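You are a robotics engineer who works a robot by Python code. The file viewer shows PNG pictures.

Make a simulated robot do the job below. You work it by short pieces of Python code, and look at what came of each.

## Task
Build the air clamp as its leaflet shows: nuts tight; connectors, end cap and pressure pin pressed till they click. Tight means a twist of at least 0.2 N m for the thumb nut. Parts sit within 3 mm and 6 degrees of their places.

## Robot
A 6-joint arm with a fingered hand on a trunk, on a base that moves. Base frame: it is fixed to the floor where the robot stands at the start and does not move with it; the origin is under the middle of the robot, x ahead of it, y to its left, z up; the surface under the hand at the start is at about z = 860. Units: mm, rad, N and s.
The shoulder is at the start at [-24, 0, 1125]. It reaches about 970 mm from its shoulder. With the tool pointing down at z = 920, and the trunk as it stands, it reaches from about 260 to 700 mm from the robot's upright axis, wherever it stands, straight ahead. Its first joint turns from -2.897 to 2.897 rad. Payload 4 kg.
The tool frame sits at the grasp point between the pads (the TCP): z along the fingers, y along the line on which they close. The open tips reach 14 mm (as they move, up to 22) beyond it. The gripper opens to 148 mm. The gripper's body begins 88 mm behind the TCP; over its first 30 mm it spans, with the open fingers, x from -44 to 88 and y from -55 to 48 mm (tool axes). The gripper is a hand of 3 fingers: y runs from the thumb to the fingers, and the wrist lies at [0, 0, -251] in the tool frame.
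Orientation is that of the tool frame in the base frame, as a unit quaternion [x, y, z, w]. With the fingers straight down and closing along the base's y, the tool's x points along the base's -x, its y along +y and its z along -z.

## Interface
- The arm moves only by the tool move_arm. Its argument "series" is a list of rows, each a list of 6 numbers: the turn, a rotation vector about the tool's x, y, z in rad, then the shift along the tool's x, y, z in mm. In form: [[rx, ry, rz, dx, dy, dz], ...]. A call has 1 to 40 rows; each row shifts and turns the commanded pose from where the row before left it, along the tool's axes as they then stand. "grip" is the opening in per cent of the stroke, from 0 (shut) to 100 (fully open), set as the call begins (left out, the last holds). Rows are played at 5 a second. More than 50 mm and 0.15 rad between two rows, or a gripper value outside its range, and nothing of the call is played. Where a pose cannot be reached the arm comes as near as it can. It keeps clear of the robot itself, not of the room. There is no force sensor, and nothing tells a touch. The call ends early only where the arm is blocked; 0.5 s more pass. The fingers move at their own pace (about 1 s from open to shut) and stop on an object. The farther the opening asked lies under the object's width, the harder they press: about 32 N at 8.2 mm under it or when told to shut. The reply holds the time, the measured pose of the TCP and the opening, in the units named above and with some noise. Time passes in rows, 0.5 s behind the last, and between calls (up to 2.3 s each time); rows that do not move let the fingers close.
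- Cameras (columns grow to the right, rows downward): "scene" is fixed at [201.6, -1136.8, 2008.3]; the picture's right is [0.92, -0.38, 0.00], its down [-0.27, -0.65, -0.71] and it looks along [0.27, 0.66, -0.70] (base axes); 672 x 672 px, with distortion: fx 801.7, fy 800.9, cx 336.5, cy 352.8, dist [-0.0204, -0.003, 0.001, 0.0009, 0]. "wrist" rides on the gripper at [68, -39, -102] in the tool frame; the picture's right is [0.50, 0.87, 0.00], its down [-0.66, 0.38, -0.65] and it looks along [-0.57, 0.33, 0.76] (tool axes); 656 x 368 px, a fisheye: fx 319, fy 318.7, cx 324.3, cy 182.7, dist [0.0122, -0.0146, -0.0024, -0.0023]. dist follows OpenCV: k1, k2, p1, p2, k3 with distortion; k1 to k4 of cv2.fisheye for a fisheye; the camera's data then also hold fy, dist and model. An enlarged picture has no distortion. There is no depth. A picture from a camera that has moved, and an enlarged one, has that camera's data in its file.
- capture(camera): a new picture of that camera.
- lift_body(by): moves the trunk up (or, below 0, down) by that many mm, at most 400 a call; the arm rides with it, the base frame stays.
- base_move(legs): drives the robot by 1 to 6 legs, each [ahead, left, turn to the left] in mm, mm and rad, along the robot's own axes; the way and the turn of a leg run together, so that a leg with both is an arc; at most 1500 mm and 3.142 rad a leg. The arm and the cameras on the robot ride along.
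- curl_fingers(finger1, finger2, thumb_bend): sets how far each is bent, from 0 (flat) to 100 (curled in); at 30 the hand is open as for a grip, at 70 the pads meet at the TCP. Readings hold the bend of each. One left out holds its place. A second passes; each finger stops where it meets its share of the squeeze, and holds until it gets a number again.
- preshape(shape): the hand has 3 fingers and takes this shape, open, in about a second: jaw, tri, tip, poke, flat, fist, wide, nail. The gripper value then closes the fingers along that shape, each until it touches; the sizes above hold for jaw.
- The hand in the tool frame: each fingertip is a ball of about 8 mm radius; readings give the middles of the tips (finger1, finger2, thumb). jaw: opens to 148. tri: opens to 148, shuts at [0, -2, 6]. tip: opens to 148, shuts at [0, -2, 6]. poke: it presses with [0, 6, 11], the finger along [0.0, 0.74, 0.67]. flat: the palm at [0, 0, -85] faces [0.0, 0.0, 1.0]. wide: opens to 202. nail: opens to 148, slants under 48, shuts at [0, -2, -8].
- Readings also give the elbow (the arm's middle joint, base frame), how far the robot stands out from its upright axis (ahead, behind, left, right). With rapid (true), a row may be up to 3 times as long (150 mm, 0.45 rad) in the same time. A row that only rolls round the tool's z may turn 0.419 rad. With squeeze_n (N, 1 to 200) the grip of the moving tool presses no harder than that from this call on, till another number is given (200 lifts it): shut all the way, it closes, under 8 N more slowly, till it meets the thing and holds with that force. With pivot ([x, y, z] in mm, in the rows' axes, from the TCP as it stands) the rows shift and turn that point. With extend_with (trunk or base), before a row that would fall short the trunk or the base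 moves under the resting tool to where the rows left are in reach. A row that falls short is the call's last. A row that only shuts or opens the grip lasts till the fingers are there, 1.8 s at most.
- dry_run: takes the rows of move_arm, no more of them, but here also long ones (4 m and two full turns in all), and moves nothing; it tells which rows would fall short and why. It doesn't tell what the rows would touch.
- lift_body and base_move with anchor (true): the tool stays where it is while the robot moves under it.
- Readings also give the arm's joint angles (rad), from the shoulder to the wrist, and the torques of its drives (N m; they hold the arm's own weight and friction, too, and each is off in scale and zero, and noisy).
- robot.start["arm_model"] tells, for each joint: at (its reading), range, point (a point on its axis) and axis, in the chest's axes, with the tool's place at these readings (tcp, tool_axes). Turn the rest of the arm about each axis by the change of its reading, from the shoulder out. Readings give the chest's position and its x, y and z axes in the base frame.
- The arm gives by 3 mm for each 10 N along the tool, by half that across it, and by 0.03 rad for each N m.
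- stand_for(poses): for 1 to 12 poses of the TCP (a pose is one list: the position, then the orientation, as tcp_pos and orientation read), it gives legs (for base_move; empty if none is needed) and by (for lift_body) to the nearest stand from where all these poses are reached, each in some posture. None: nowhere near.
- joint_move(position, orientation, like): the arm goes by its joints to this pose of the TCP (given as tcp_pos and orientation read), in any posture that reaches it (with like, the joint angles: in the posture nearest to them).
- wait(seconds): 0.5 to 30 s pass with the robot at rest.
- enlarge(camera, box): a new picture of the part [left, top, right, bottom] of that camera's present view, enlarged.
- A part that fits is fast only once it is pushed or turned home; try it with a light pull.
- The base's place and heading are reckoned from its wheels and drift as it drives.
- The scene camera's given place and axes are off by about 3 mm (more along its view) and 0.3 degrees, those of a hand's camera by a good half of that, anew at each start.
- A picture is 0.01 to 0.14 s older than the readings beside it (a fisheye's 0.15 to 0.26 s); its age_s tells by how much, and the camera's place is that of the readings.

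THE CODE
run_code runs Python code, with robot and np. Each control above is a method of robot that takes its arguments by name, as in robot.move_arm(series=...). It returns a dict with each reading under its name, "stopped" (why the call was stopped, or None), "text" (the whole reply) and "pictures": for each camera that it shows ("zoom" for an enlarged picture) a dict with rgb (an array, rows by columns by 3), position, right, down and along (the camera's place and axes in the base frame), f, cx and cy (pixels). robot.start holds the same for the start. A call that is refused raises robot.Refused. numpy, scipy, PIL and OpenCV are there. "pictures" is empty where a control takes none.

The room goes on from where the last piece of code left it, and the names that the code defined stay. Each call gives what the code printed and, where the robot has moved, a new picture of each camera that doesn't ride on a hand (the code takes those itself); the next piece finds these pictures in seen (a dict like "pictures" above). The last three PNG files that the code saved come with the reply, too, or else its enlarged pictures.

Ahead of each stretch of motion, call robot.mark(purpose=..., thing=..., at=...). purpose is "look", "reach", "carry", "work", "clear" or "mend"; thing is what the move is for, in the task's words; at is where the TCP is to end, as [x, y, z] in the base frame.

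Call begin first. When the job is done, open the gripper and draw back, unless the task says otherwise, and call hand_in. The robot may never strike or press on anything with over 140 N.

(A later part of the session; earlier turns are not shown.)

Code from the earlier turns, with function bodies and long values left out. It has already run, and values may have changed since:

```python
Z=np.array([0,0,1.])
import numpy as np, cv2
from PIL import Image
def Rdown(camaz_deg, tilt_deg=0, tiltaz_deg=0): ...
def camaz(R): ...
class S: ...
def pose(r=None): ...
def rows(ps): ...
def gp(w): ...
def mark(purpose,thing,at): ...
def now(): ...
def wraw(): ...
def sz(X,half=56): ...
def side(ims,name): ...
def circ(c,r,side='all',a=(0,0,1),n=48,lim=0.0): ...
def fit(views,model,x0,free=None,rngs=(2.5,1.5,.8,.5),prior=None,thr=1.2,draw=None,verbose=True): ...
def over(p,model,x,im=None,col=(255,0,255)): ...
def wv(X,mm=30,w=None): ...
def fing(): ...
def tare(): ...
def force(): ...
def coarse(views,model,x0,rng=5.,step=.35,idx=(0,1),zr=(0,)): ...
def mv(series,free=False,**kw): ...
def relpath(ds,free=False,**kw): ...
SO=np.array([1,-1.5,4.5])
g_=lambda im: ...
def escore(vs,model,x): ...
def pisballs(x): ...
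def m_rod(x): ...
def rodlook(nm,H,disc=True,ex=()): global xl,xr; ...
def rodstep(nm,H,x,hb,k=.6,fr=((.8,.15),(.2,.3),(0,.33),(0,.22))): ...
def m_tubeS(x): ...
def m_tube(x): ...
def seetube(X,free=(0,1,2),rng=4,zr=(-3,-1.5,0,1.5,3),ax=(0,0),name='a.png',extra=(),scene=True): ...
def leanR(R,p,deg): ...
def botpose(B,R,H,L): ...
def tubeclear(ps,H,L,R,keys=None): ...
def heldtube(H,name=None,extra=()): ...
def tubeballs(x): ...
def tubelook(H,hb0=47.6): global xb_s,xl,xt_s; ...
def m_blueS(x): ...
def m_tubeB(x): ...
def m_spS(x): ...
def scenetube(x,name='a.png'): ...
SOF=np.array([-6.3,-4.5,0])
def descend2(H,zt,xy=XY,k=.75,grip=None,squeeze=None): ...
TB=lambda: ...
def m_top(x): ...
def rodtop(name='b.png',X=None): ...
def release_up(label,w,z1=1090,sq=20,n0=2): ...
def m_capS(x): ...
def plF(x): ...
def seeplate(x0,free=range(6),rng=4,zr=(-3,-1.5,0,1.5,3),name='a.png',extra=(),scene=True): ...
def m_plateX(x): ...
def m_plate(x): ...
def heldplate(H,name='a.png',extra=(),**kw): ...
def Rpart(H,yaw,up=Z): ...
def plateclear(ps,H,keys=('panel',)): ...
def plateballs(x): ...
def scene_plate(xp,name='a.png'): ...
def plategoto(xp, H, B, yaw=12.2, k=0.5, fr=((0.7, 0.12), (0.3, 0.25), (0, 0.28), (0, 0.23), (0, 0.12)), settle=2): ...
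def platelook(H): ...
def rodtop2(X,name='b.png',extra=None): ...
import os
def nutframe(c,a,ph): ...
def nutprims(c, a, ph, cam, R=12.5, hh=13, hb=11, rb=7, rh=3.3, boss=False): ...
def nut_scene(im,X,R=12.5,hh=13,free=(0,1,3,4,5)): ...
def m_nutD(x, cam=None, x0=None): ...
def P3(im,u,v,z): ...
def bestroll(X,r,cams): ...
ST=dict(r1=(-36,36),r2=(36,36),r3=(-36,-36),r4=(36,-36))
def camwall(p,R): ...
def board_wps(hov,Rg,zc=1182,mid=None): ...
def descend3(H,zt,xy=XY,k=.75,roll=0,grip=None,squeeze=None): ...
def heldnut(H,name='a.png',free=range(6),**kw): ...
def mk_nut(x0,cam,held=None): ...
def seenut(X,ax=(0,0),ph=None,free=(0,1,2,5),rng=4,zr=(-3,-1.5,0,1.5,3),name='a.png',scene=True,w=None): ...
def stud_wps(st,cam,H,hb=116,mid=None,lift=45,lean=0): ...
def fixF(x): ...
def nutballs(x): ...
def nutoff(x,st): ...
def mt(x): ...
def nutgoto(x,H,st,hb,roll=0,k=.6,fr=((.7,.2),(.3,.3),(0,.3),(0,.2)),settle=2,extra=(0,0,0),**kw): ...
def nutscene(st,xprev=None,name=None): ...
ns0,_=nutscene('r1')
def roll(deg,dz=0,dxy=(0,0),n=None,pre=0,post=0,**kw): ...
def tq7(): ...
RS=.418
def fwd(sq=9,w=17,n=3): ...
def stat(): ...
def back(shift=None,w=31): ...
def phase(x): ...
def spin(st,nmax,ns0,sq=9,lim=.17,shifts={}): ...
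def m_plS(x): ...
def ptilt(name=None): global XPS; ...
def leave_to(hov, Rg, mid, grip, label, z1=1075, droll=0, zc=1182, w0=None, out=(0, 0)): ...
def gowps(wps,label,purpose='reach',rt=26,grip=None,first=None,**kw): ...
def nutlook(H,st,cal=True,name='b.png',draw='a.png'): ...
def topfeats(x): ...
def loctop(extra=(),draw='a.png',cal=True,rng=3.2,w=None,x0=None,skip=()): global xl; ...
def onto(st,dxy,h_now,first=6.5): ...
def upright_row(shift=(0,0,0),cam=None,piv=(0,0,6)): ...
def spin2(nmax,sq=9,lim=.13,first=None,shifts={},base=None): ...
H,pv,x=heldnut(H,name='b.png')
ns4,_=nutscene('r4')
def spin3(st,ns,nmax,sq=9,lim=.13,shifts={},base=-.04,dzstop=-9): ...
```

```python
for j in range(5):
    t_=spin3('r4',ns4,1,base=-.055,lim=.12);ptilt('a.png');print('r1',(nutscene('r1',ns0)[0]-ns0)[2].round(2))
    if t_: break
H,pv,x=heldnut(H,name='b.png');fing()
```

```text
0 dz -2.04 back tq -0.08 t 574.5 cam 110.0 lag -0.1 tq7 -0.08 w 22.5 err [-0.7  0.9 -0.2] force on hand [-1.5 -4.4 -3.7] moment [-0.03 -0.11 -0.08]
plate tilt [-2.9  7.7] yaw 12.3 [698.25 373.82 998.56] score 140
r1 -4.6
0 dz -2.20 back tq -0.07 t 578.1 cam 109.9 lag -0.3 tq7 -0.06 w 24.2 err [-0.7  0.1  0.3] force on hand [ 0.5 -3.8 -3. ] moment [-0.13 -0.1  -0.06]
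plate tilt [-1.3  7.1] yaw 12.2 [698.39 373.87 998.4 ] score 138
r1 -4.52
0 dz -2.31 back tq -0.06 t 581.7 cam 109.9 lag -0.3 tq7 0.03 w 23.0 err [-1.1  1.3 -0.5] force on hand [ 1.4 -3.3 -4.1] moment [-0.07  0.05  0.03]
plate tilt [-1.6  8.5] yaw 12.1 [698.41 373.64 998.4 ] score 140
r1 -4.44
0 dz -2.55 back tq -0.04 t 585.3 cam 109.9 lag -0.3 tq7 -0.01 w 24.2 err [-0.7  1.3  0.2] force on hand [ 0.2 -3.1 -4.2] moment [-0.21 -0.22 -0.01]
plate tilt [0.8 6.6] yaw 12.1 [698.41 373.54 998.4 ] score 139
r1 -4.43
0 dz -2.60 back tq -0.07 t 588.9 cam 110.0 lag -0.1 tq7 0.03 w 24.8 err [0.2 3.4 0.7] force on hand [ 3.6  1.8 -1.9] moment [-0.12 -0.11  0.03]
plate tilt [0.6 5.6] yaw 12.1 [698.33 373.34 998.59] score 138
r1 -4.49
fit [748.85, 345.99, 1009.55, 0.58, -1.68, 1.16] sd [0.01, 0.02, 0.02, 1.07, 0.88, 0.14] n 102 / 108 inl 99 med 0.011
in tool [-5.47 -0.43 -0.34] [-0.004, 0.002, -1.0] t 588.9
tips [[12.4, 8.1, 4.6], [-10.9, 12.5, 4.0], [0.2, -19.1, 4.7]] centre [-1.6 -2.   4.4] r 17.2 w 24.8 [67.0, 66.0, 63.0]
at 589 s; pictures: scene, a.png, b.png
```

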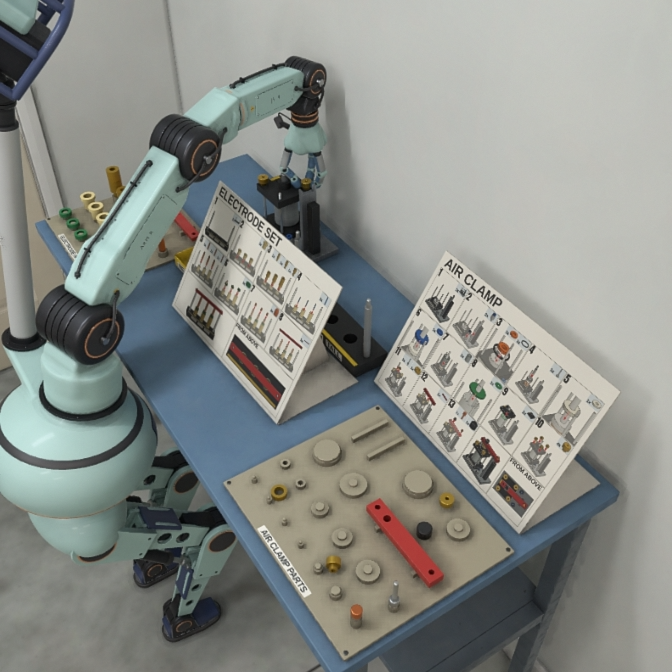

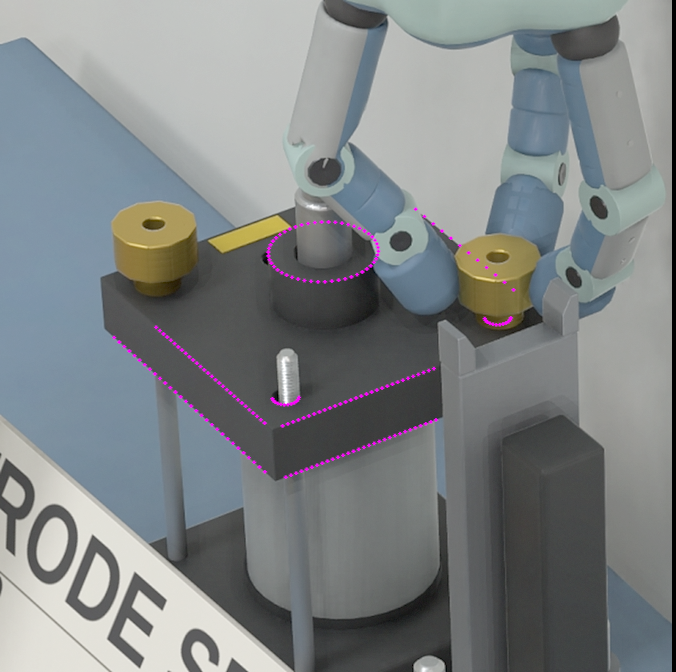

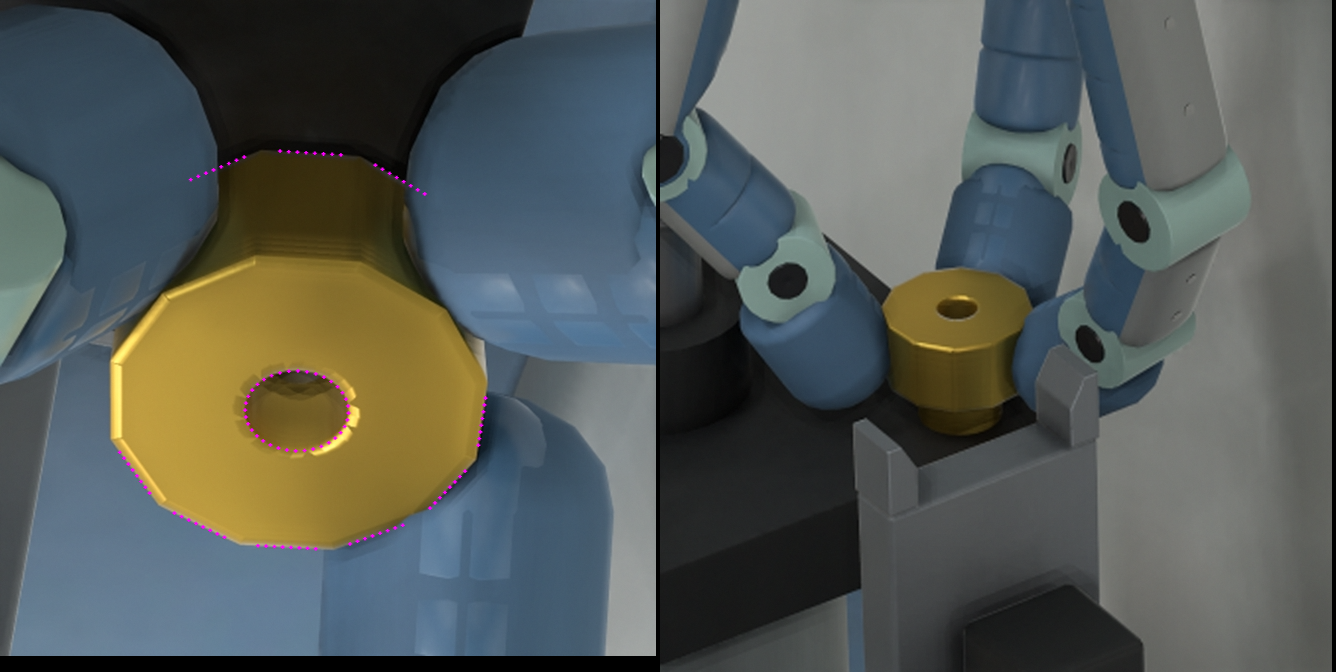

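```python
def tips():
    f=S.r['fingertips'];T_=np.array([f[k] for k in f]) if isinstance(f,dict) else np.array(f);return T_
def twist(deg,n=1,**kw):
    r=mv([[0,0,np.radians(deg)/n,0,0,0]]*n+[[0]*6],**kw);stat();fing()
    import io,contextlib
    with contextlib.redirect_stdout(io.StringIO()): H_,pv_,x_=seenut(x[:3],ph=None,rng=5,zr=(-1.5,0,1.5),name='b.png')
    print('   phase %.1f'%(x_[5]%30),'in tool',H_[0].round(1))
mv([[0]*6]+[[0,0,-RS*.9,0,0,0]]*3,grip=gp(31));stat();fing()
mv([[0]*6],grip=gp(10),squeeze_n=30);twist(0)
twist(10);twist(10)
```

```text
t 590.6 cam 174.8 lag -0.0 tq7 -0.09 w 30.5 err [-1.4  2.5 -1.3] force on hand [ 0.1  0.1 -0.7] moment [ 0.04  0.05 -0.09]
tips [[16.4, 10.1, 3.3], [-15.9, 15.4, 4.7], [0.4, -21.5, 5.3]] centre [-1.9 -0.5  4.4] r 21.2 w 30.5 [64.0, 64.0, 62.0]
t 592.0 cam 174.6 lag -0.3 tq7 -0.11 w 27.0 err [ 0.2  1.3 -1.8] force on hand [-1.4 -1.6 -4.3] moment [-0.15 -0.05 -0.11]
tips [[13.1, 8.5, 3.5], [-13.8, 9.1, 2.7], [0.1, -18.7, 4.7]] centre [-0.6 -1.7  3.6] r 17.0 w 27.0 [67.0, 66.0, 63.0]
   phase 6.0 in tool [-1.5 -0.1 -1.5]
t 592.6 cam 164.9 lag 0.1 tq7 -0.01 w 27.5 err [-1.   1.1 -2.2] force on hand [-0.3 -2.3 -3.9] moment [-0.2  -0.24 -0.  ]
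tips [[14.9, 5.9, 3.1], [-12.2, 9.7, 3.9], [0.1, -18.7, 4.7]] centre [-0.  -1.9  3.9] r 16.8 w 27.5 [67.0, 67.0, 63.0]
   phase 29.9 in tool [-1.2 -0.2 -1.8]
t 593.4 cam 155.2 lag 0.3 tq7 0.15 w 26.5 err [-0.9  0.5 -3. ] force on hand [ 1.7 -4.3 -3.2] moment [-0.2  -0.07  0.15]
tips [[17.3, 4.7, 3.6], [-10.2, 10.8, 3.2], [0.1, -18.7, 4.7]] centre [ 1.5 -1.7  3.8] r 17.1 w 26.5 [66.0, 68.0, 63.0]
   phase 5.6 in tool [ 0.2 -0.1 -1.9]
at 593 s; pictures: scene, b.png
```

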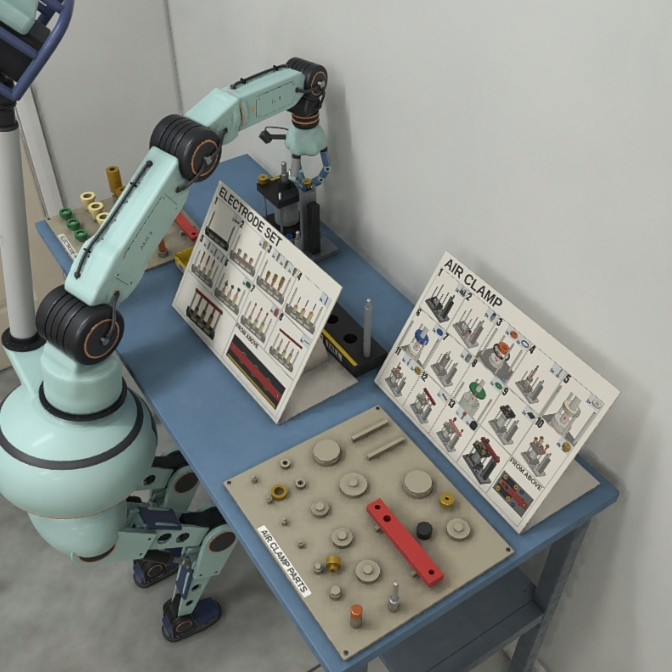

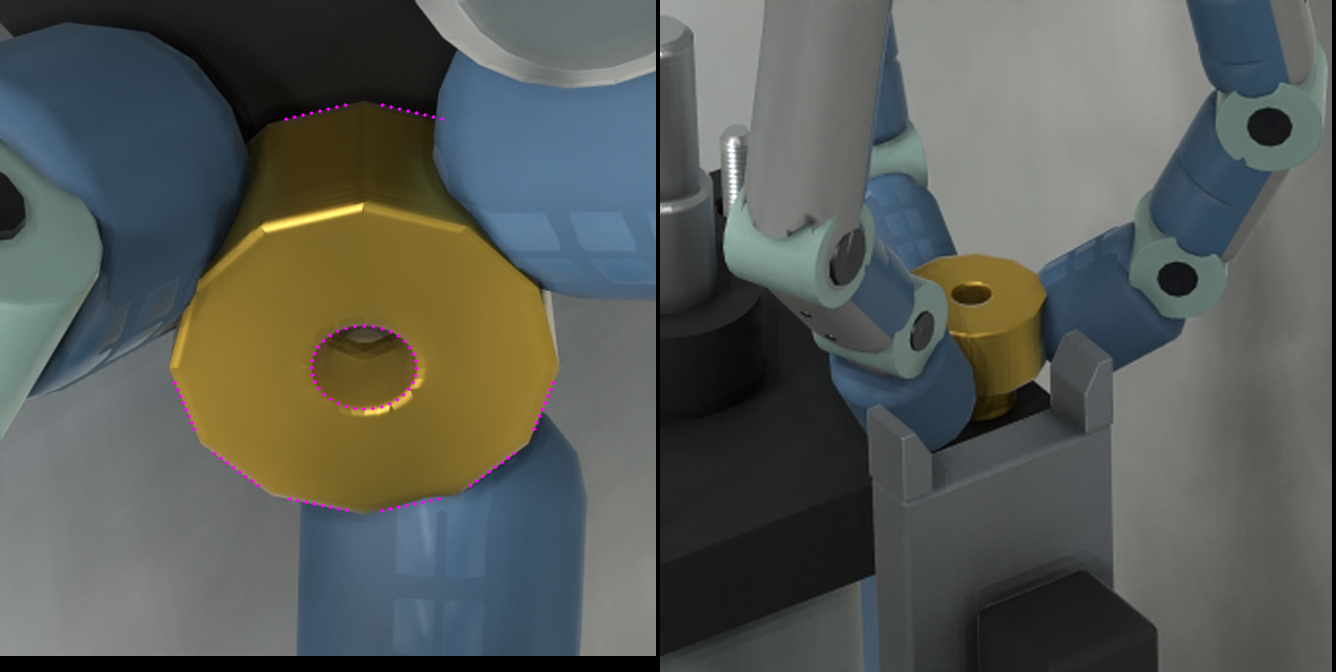

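```python
twist(7);print(S.r['joint torques'],S.tq0);twist(7);print(S.r['joint torques'])
```

```text
t 594.3 cam 148.1 lag 0.3 tq7 0.11 w 26.9 err [-1.   2.4 -1.2] force on hand [ 0.3  3.  -4.4] moment [-0.05  0.06  0.11]
tips [[14.5, 3.0, 3.2], [-12.6, 12.1, 3.2], [0.1, -18.7, 4.7]] centre [-2.1 -1.6  3.7] r 17.2 w 26.9 [68.0, 67.0, 63.0]
   phase 4.9 in tool [-2.9  0.2 -1.9]
[-0.13, -27.49, 1.41, -8.05, -0.65, 0.11, 0.1] [ -1.66 -24.21   1.43  -7.02  -0.07  -0.23  -0.01]
t 595.2 cam 141.6 lag 0.8 tq7 0.14 w 26.9 err [-0.1  2.8 -1.6] force on hand [ 3.1 -1.8 -4.5] moment [-0.32 -0.12  0.14]
tips [[1.0, 15.1, -1.7], [-9.7, 11.3, 3.2], [0.3, -18.6, 3.8]] centre [ 1.  -1.8  1.8] r 16.9 w 26.9 [72.0, 68.0, 62.0]
   phase 5.5 in tool [-3.3 -0.3 -1.7]
[-3.49, -27.2, 1.31, -7.98, 1.1, 0.14, 0.13]
at 595 s; pictures: scene, b.png
```

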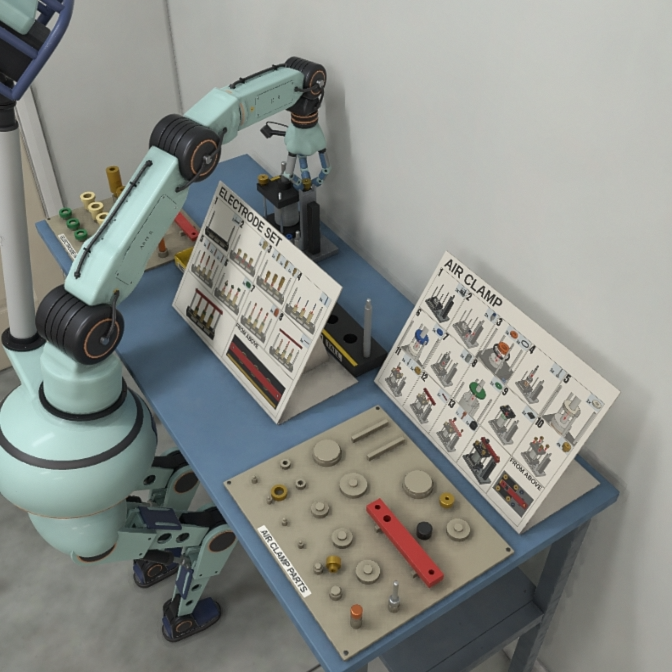

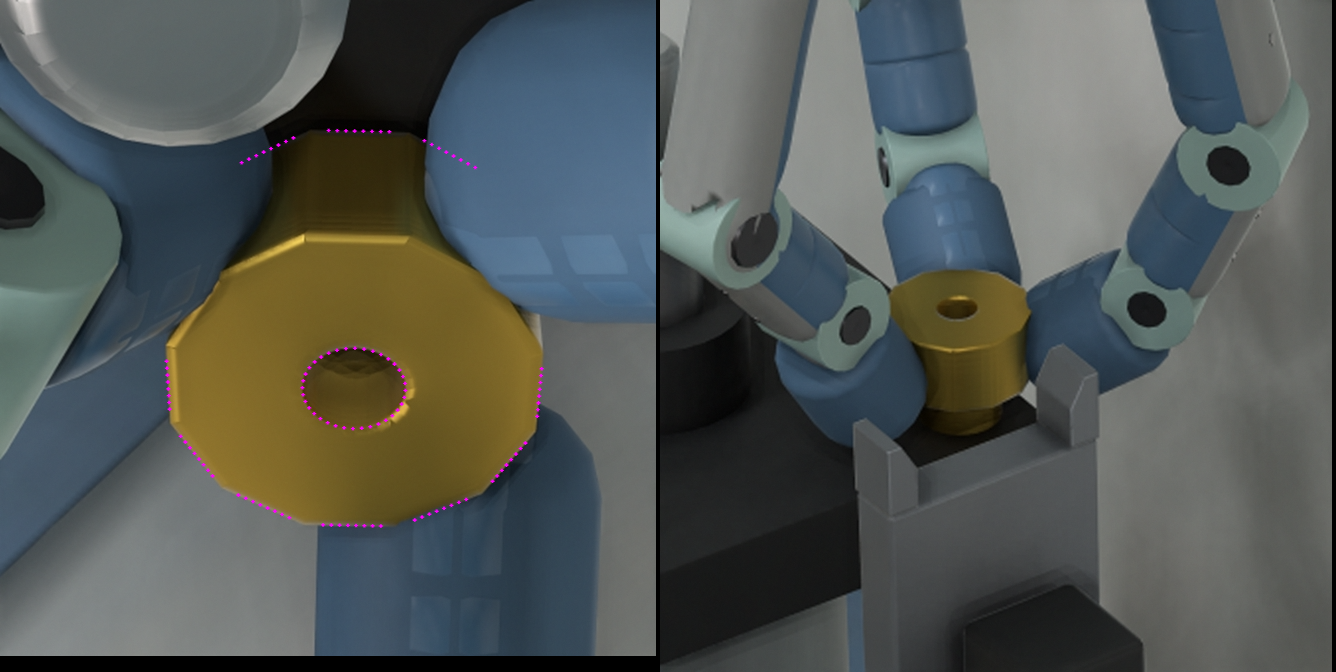

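```python
def nutphase_scene(st,name=None):
    G,a=fixF(np.r_[707,375,893.4,12.2,0,0]);X=G(*ST[st],114.5)-SO+SOF;im=sz(X-Z*6,10);best=None
    for ph in range(0,30,5):
        x0=np.r_[X,0,0,ph];m=mk_nut(x0,im['position'],held=False);x1=coarse([im],m,x0,rng=3,step=.3);x1=fit([im],m,x1,free=(0,1,5),rngs=(.8,.5,.3),verbose=False);s=escore([im],m,x1)
        if best is None or s>best[0]: best=(s,x1,m)
    if name: side([over(im,best[2],best[1])],name)
    return best[1]
def twist(deg,n=1,shift=(0,0,0),**kw):
    r=mv([[0,0,np.radians(deg)/n]+list(np.array(shift)/n)]*n+[[0]*6],**kw);stat();print('   tips',tips().round(0).tolist(),S.r['bend'] if 0 else '',end=' ')
    xs_=nutphase_scene(CUR,'a.png');print('scene phase %.1f'%(xs_[5]%30),xs_[:3].round(2))
CUR='r4'
print(nutphase_scene('r4'))
mv([[0]*6]+[[0,0,-np.radians(14),0,0,0]]*2,grip=gp(31),squeeze_n=200);stat();print(nutphase_scene('r4'))
mv([[0]*6],grip=gp(19.5));twist(0)
for i in range(3): twist(7)
```

```text
[ 741.49  345.2  1003.4     0.      0.      5.55]
t 597.1 cam 169.1 lag 0.3 tq7 -0.09 w 30.3 err [-2.4  1.8 -0.5] force on hand [ 0.8  0.  -0.7] moment [ 0.06 -0.1  -0.09]
[ 741.22  344.91 1003.4     0.      0.     12.41]
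t 598.5 cam 168.9 lag 0.1 tq7 -0.08 w 26.8 err [ 2.1 -0.1 -0.2] force on hand [ 8.6 -2.3 -2.3] moment [-0.16 -0.14 -0.08]
   tips [[-1.0, 14.0, -2.0], [-10.0, 11.0, 2.0], [0.0, -19.0, 4.0]]  scene phase 25.8 [ 741.71  345.63 1003.4 ]
t 599.1 cam 162.2 lag 0.4 tq7 -0.04 w 26.8 err [ 1.9 -0.6 -0.2] force on hand [10.  -2.5 -1.7] moment [-0.35 -0.23 -0.04]
   tips [[-1.0, 14.0, -2.0], [-10.0, 11.0, 2.0], [0.0, -19.0, 4.0]]  scene phase 10.3 [ 741.14  344.94 1003.4 ]
t 599.6 cam 154.9 lag 0.1 tq7 0.04 w 26.5 err [ 0.7 -0.9 -1. ] force on hand [10.1 -3.1 -3.8] moment [-0.3  -0.08  0.04]
   tips [[-0.0, 15.0, -1.0], [-8.0, 10.0, 2.0], [0.0, -19.0, 4.0]]  scene phase 5.8 [ 741.16  345.   1003.4 ]
t 600.3 cam 148.0 lag 0.2 tq7 0.08 w 26.2 err [ 1.8 -1.5 -1.1] force on hand [10.  -8.  -2.3] moment [-0.32 -0.18  0.09]
   tips [[0.0, 14.0, -1.0], [-6.0, 11.0, 1.0], [0.0, -19.0, 4.0]]  scene phase 6.8 [ 741.2  345.  1003.4]
at 600 s; pictures: scene, a.png
```

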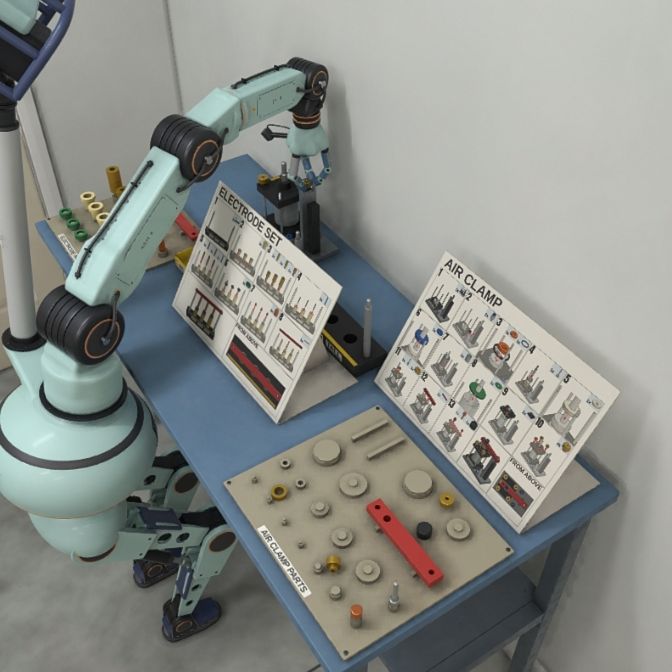

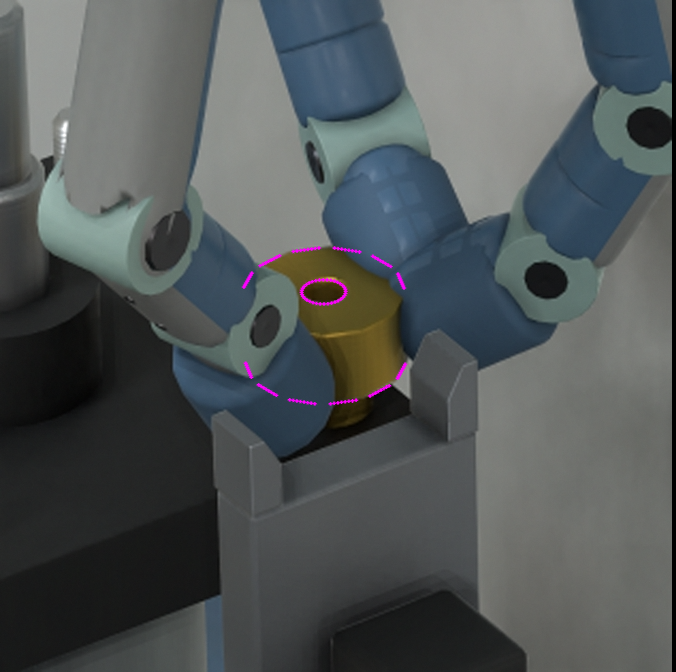

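```python
mark('mend','thumb nut',S.cmd[0])
mv([[0]*6]*2,grip=gp(42));stat();print(tips().round(0).tolist())
H,pv,x=seenut(x[:3],ph=None,rng=4,zr=(-1.5,0,1.5),name='b.png');print(nutphase_scene('r4','a.png'),nutphase_scene('r1'));ptilt()
```

```text
t 601.6 cam 147.7 lag -0.1 tq7 -0.07 w 43.6 err [-0.7  2.3 -0.4] force on hand [-0.1  0.2 -1.1] moment [-0.06 -0.1  -0.07]
[[24.0, 15.0, 6.0], [-24.0, 16.0, 6.0], [0.0, -29.0, 6.0]]
fit [751.07, 347.79, 1007.94, 0.0, 0.0, 6.02] sd [0.03, 0.02, 0.05, 0.29] n 124 / 124 inl 124 med 0.029
in tool [-2.96  0.43  0.16] [-0.001, 0.002, -1.0] t 601.6
[ 741.45  345.34 1003.4     0.      0.      6.36] [ 655.99  399.52 1003.4     0.      0.      4.67]
plate tilt [2.1 5.4] yaw 12.1 [698.44 373.68 998.4 ] score 127
at 602 s; pictures: scene, b.png, a.png
```

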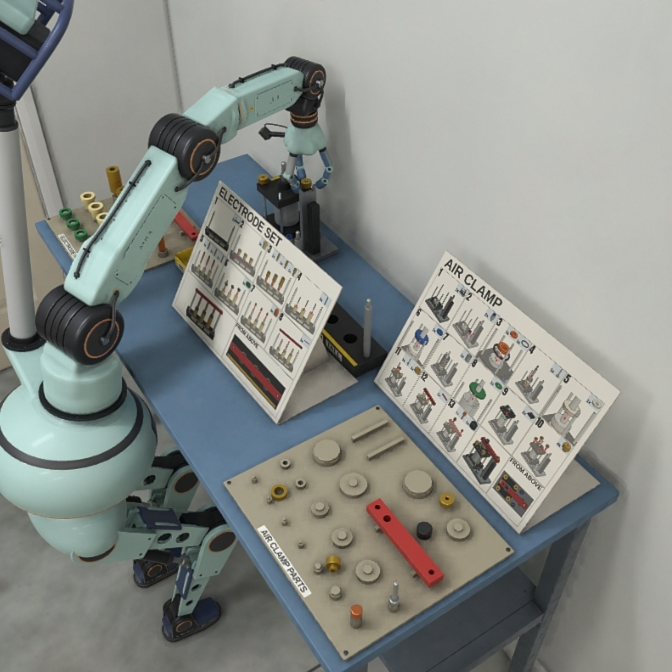

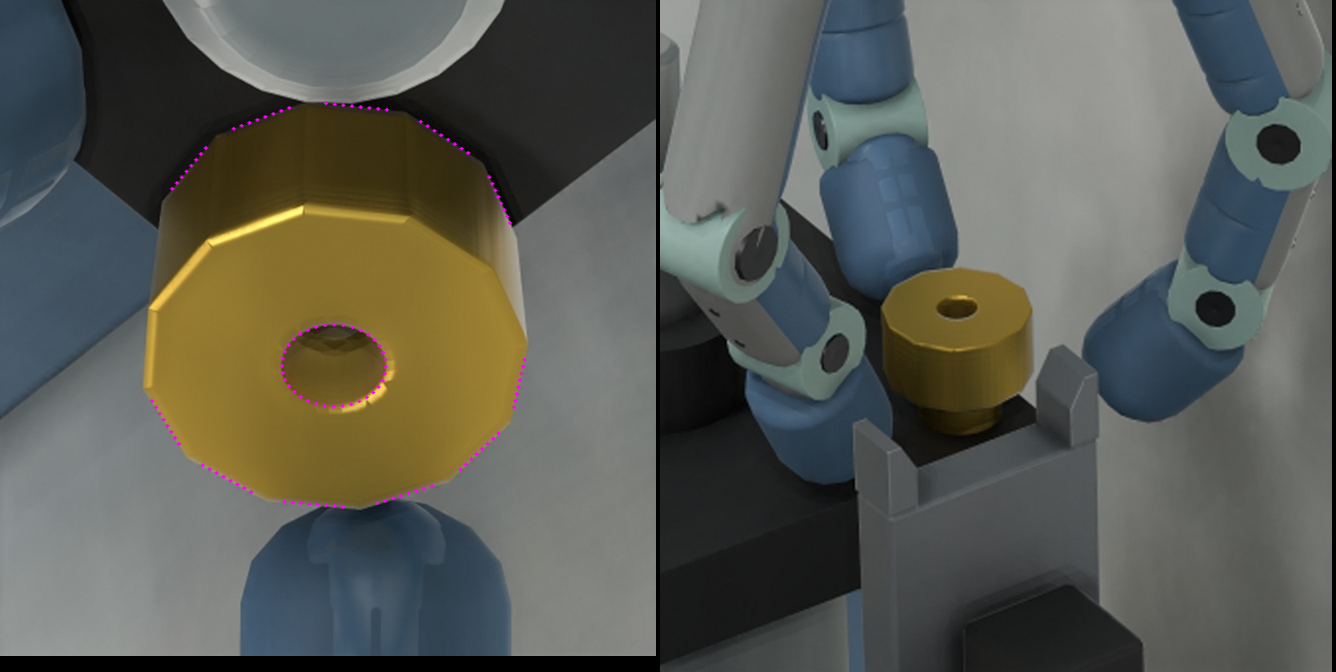

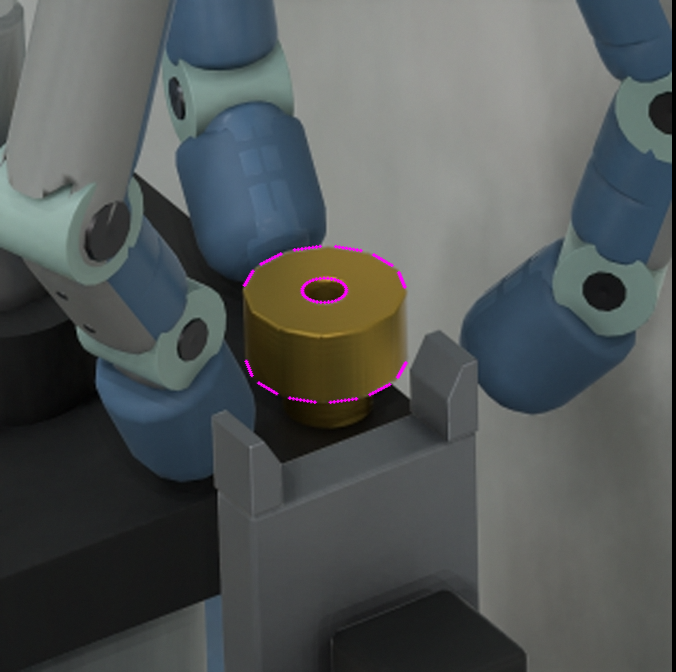

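```python
import io,contextlib
def wphase(name='b.png'):
    with contextlib.redirect_stdout(io.StringIO()): H_,pv_,x_=seenut(x[:3],ph=None,rng=5,zr=(-1.5,0,1.5),name=name)
    return x_[5]%30,H_[0]
TQ0=-.065
def twist(deg,n=1,shift=(0,0,0),**kw):
    r=mv([[0,0,np.radians(deg)/n]+list(np.array(shift)/n)]*n+[[0]*6],**kw);report()
def report():
    with contextlib.redirect_stdout(io.StringIO()): F=force()
    ph,h=wphase();T_=tips();c=h[:2]+[1.15,-.9];az=np.degrees(np.arctan2(T_[:,1]-c[1],T_[:,0]-c[0]))-[30,150,-90]
    print('t %.1f cam %.1f twist %.2f'%(S.r['time'],camaz(pose()[1]),S.r['joint torques'][6]-TQ0),'F tool',(pose()[1].T@F[:3]).round(1),'phase %.1f'%ph,'nut',h.round(1),'lead',((az+180)%360-180).round(0),'w',S.r['width'])
mark('work','thumb nut',S.cmd[0])
mv([[0,0,-np.radians(8),-1.5,-.5,0],[0,0,-np.radians(7),0,0,0]],grip=gp(31),squeeze_n=200);tare()
mv([[0]*6]*2,grip=gp(19.5));report()
twist(8,shift=(1,0,0));twist(5,shift=(2,0,0))
```

```text
t 603.5 cam 162.9 twist 0.04 F tool [-0.9  0.6  1.4] phase 5.6 nut [-0.4  0.4 -0.8] lead [ 2. -2. -0.] w 28.7
t 604.4 cam 155.1 twist 0.09 F tool [-3.5  0.4  3.1] phase 5.6 nut [-0.3  0.5 -0.4] lead [ -8. -10.  -5.] w 27.8
t 605.1 cam 150.0 twist 0.07 F tool [-3.7  2.3  2.2] phase 5.3 nut [-2.3  0.4 -0.5] lead [-12. -17.   2.] w 27.7
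at 605 s; pictures: scene, b.png
```

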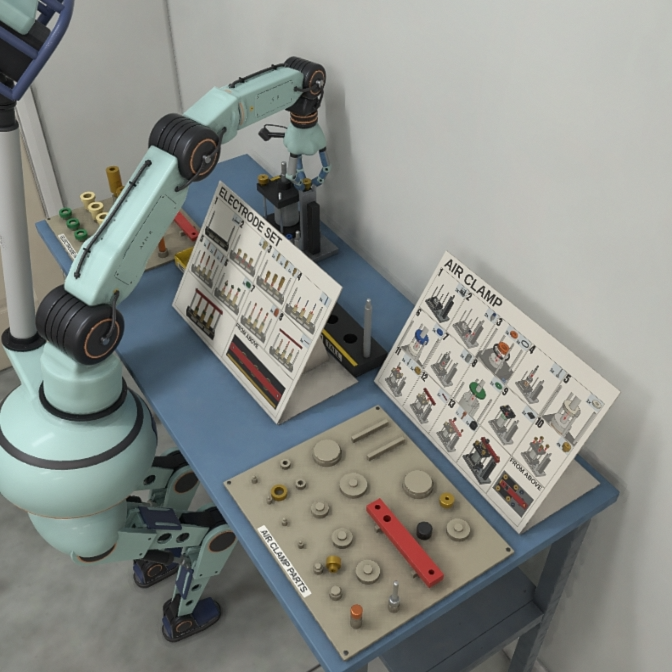

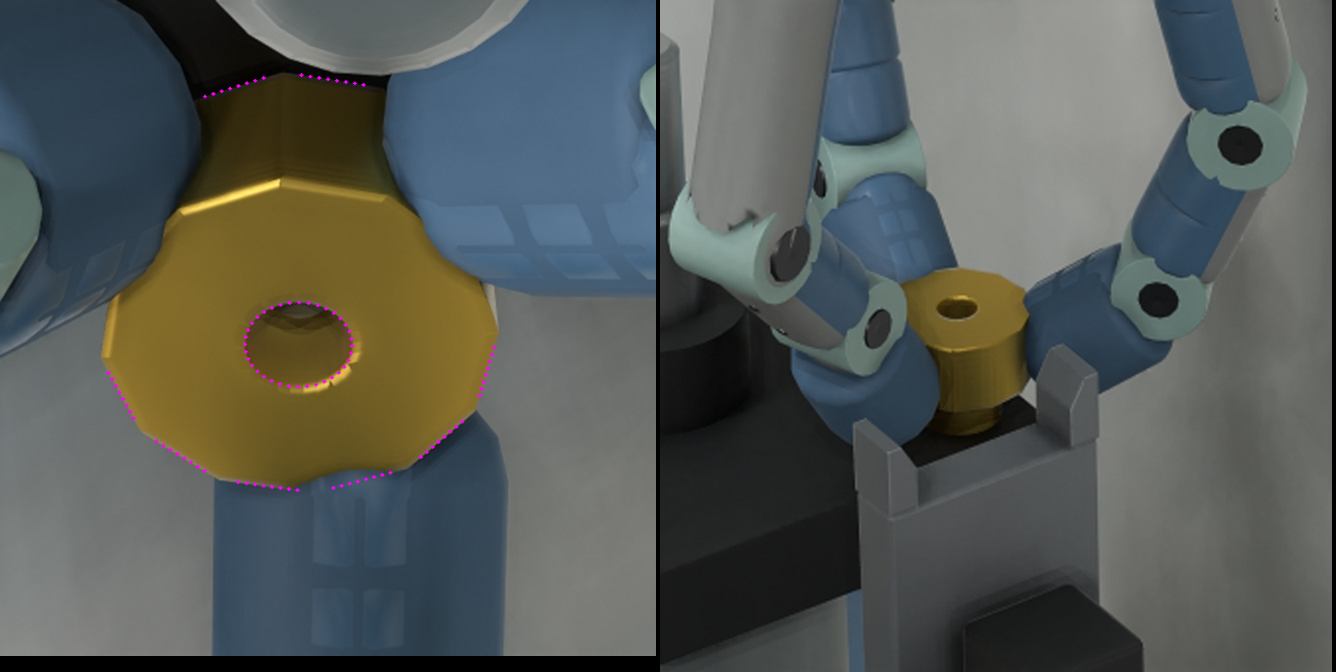

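```python
w=wraw();pv=wv(x[:3]-Z*5,mm=40,w=w);T_=tips()
def mtips(x_):
    o=[]
    for t_ in T_:
        P=pv['tcp']+pv['Rt']@(t_+[-1.15,.9,0]);d=P-pv['position'];o.append(circ(P,8,'all',d/np.linalg.norm(d),n=40))
    return o
print(T_,S.r['bend'],S.r['text'][-900:])
side([g_(over(pv,mtips,np.zeros(3))),g_(sz(x[:3]-SO+SOF+Z*20,30)['rgb'])],'a.png')
Image.fromarray(g_(w['rgb'])).resize((1312,736)).save('b.png')
```

```text
[[ 14.1   4.4   2.3]
 [-12.8  12.1   3. ]
 [ -0.6 -17.1   4.4]] [68.0, 66.0, 63.0] time: 605.1
tcp_pos: [748.8, 350.6, 1007.5]
orientation: [0.499, 0.867, -0.003, 0.0]
width: 27.7
shape: tri
bend: [68.0, 66.0, 63.0]
fingertips: [[14.1, 4.4, 2.3], [-12.8, 12.1, 3.0], [-0.6, -17.1, 4.4]]
joint angles: [-0.351, 0.635, 0.0, 0.86, -0.068, 1.473, 0.007]
joint torques: [-3.3, -26.9, 1.29, -7.15, 0.56, 0.14, 0.01]
elbow: [445.6, 178.7, 1256.8]
joints allow a turn about the tool's z of: [2.967, -2.967]
trunk travel left (down, up): [-176.0, 141.0]
robot x, y, heading: [219.9, 46.1, 0.182]
stands out: [628.0, 313.0, 358.0, 260.0]
chest position: [154.3, 34.2, 1031.0]
chest axes: [[0.9661, 0.1775, -0.1875], [-0.1807, 0.9835, 0.0001], [0.1844, 0.0338, 0.9823]]
at 605 s; pictures: a.png, b.png
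```

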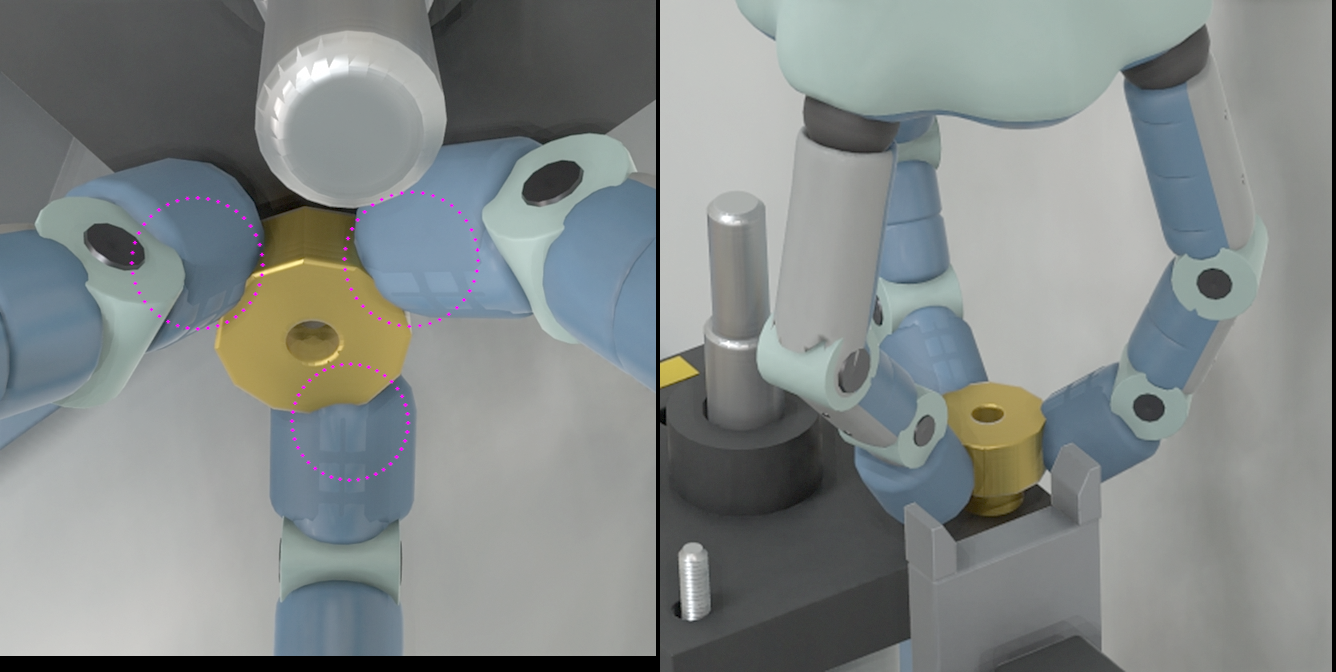

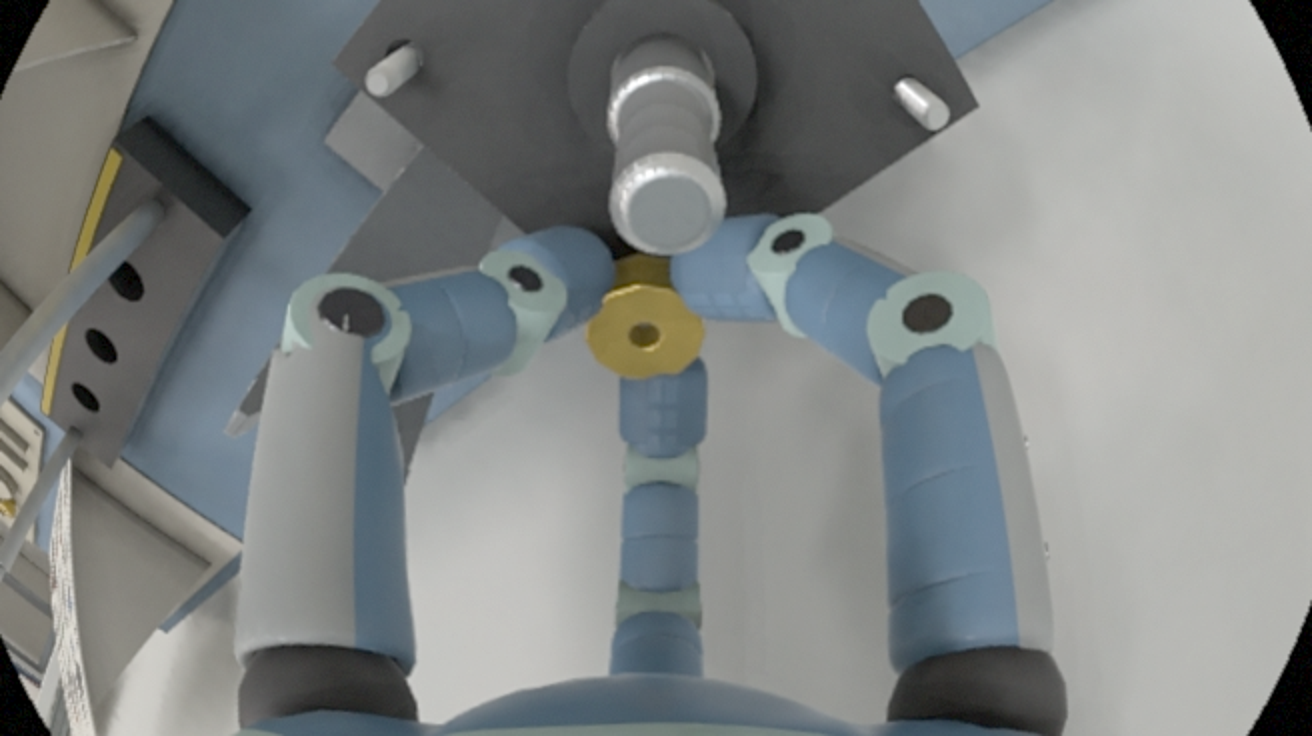

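```python
import glob
fs_=sorted([f for f in glob.glob('*.png') if f[0].isdigit()],key=lambda f:int(f.split('_')[0]))
print(len(fs_),fs_[-40:])
for f in fs_[-40:]:
    im_=Image.open(f);print(f,im_.size,{k:str(v)[:160] for k,v in im_.info.items()} if f==fs_[-1] else '')
```

```text
0 []
at 605 s; pictures: none, as the robot has not moved
```

```python
print(sorted(os.listdir('.'))[:80]);print(os.listdir('..'))
```

```text
['.link', '.mark', '.new', '.shown', 'a.png', 'b.png', 'c.png', 'd.png', 'e.png', 'fix.png', 'fm.png', 'l1.png', 'l2.png', 'l3.png', 'leaf.png', 'lib.py', 'lib10.py', 'lib11.py', 'lib12.py', 'lib2.py', 'lib3.py', 'lib4.py', 'lib5.py', 'lib6.py', 'lib8.py', 'lib9.py', 'n.png', 'now.json', 'parts.png', 'pics', 'pm.png', 'printed.txt', 's0.png', 'w.png', 'w1.png', 'w2.png', 'w3.png', 'z30.png', 'z330.png']
['start0']
at 605 s; pictures: none, as the robot has not moved
```

```python
fs_=sorted(os.listdir('pics'),key=lambda f:int(f.split('_')[0]) if f[0].isdigit() else -1)
print(len(fs_));print([(f,Image.open('pics/'+f).size) for f in fs_[-28:]])
```

```text
3404
Traceback (most recent call last):
  File "code320", line 2, in <module>
    print(len(fs_));print([(f,Image.open('pics/'+f).size) for f in fs_[-28:]])
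                              ~~~~~~~~~~^^^^^^^^^^^
PIL.UnidentifiedImageError: cannot identify image file 'pics/2250_scene.json'
at 605 s; pictures: none, as the robot has not moved
```

```python
ff_=[f for f in fs_ if f.endswith('png')];print([f for f in ff_[-40:]])
```

```text
['2214_zoom.png', '2215_zoom.png', '2217_wrist.png', '2218_zoom.png', '2219_zoom.png', '2220_scene.png', '2222_wrist.png', '2223_zoom.png', '2224_zoom.png', '2226_wrist.png', '2227_zoom.png', '2228_zoom.png', '2229_scene.png', '2230_zoom.png', '2232_zoom.png', '2235_zoom.png', '2237_zoom.png', '2239_zoom.png', '2241_zoom.png', '2242_scene.png', '2244_wrist.png', '2245_zoom.png', '2246_zoom.png', '2247_zoom.png', '2248_zoom.png', '2249_zoom.png', '2250_scene.png', '2253_wrist.png', '2254_zoom.png', '2255_zoom.png', '2257_wrist.png', '2258_zoom.png', '2259_zoom.png', '2261_wrist.png', '2262_zoom.png', '2263_zoom.png', '2264_scene.png', '2265_wrist.png', '2266_zoom.png', '2267_zoom.png']
at 605 s; pictures: none, as the robot has not moved
```

```python
A=[np.array(Image.open('pics/%d_wrist.png'%n).convert('RGB')) for n in (2253,2257,2261)]
cr=lambda a:cv2.resize(g_(a)[90:260,150:440],None,fx=3.4,fy=3.4,interpolation=cv2.INTER_CUBIC)
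gr=[cv2.cvtColor(cr(a),cv2.COLOR_RGB2GRAY) for a in A]
Image.fromarray(np.vstack([np.hstack([cr(A[0]),cr(A[2])]),np.hstack([np.dstack([gr[0],gr[1],gr[1]]),np.dstack([gr[0],gr[2],gr[2]])])])).save('a.png')
```

```text
at 605 s; pictures: a.png
```

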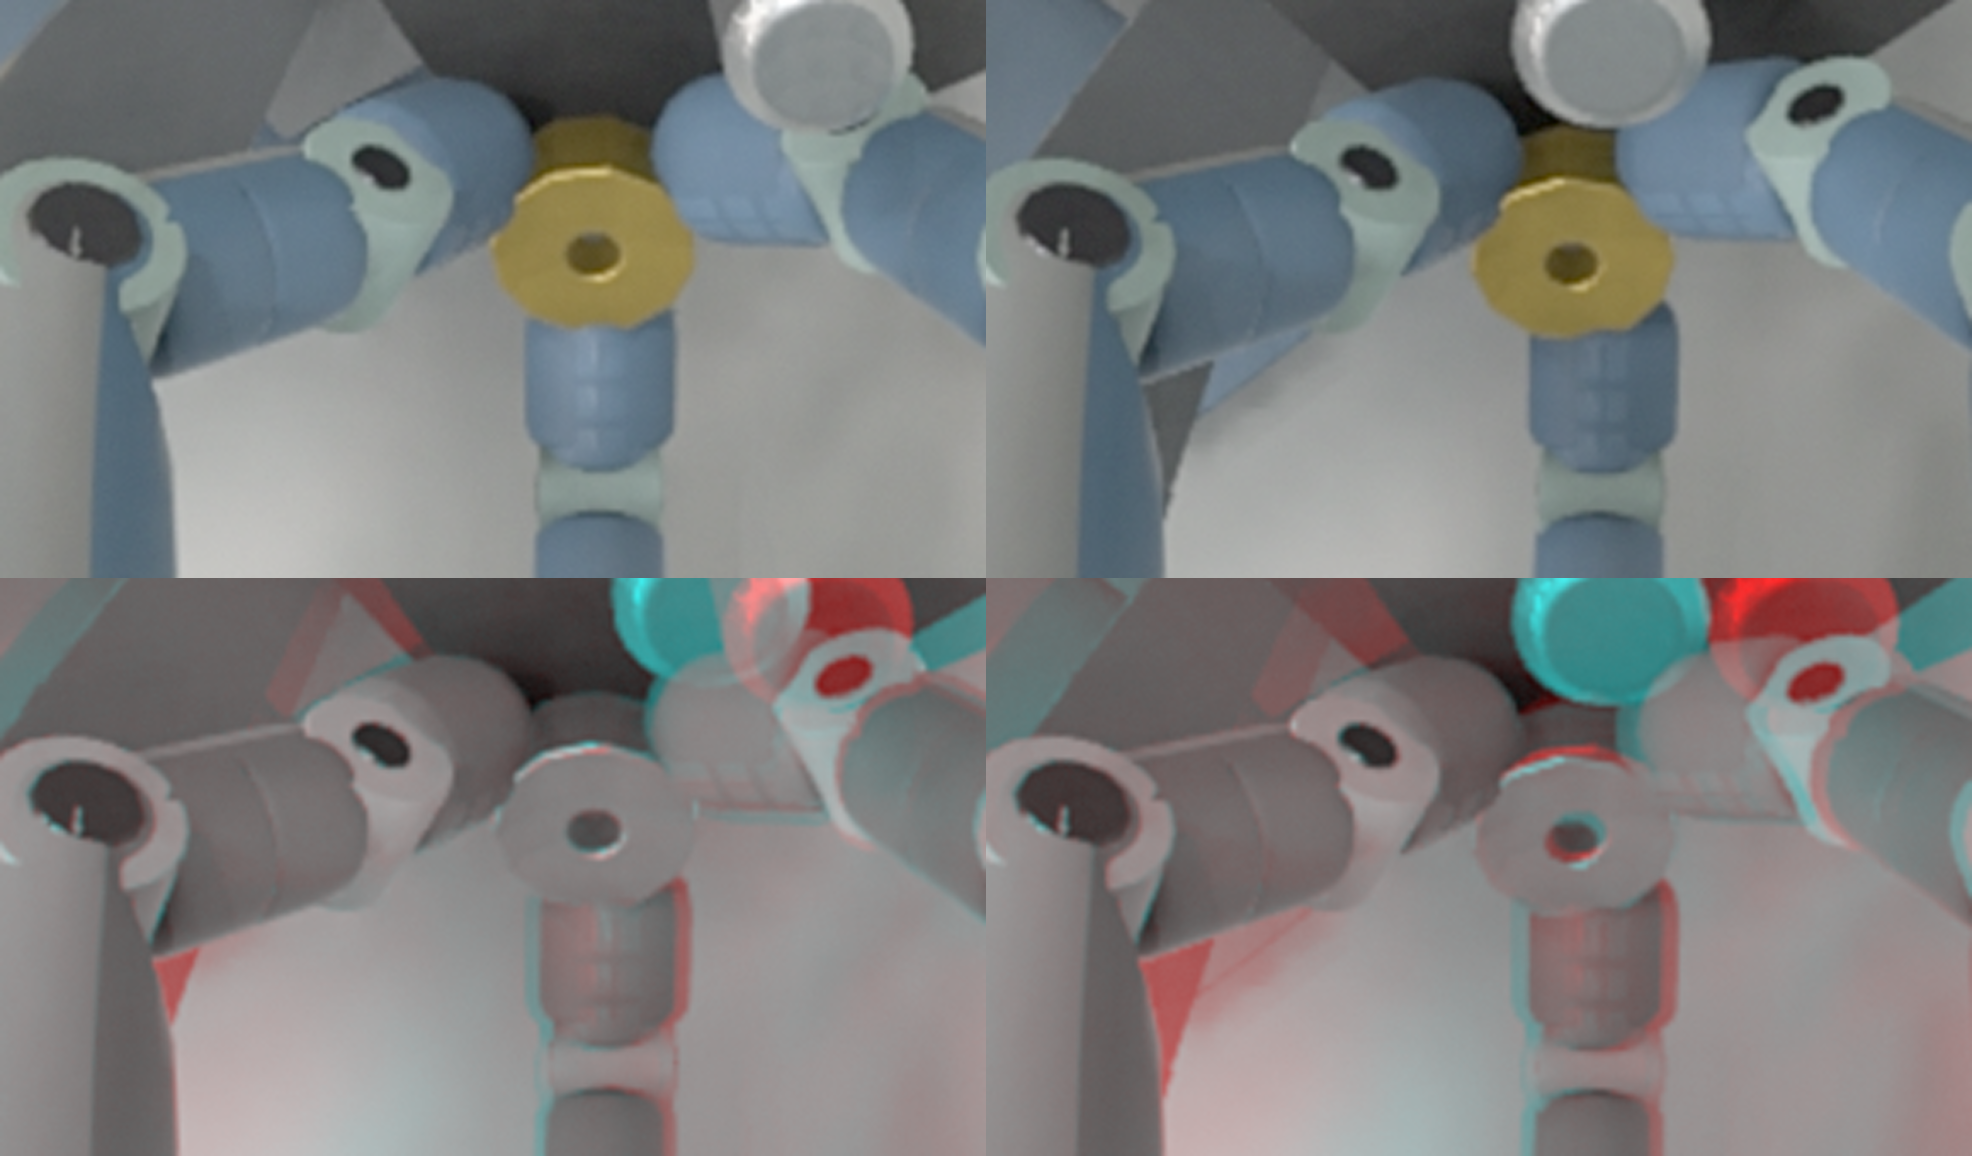

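```python
import json
js=[f for f in fs_ if f.endswith('zoom.json')]
J={int(f.split('_')[0]):json.load(open('pics/'+f)) for f in js if int(f.split('_')[0])>1850}
k0=max(J);print(J[k0])
ref=sz(np.array([707,375,893.4+85])-SO+SOF,42)
same=[k for k,j in J.items() if abs(j['f']-ref['f'])<1 and np.allclose(j['along'],ref['along'],atol=1e-4) and np.allclose(j['position'],ref['position'],atol=.5)]
print(same)
```

```text
{'position': [201.6, -1136.8, 2008.3], 'right': [0.9237, -0.3832, 0.0], 'down': [-0.2694, -0.6493, -0.7112], 'along': [0.2725, 0.6569, -0.703], 'f': 8921.9, 'cx': 665.3, 'cy': 2331.1, 'age_s': 0.068}
[2019, 2022, 2026, 2030, 2036, 2091, 2141, 2175, 2180, 2185, 2190, 2195, 2200, 2249]
at 605 s; pictures: 2268_zoom.png
```

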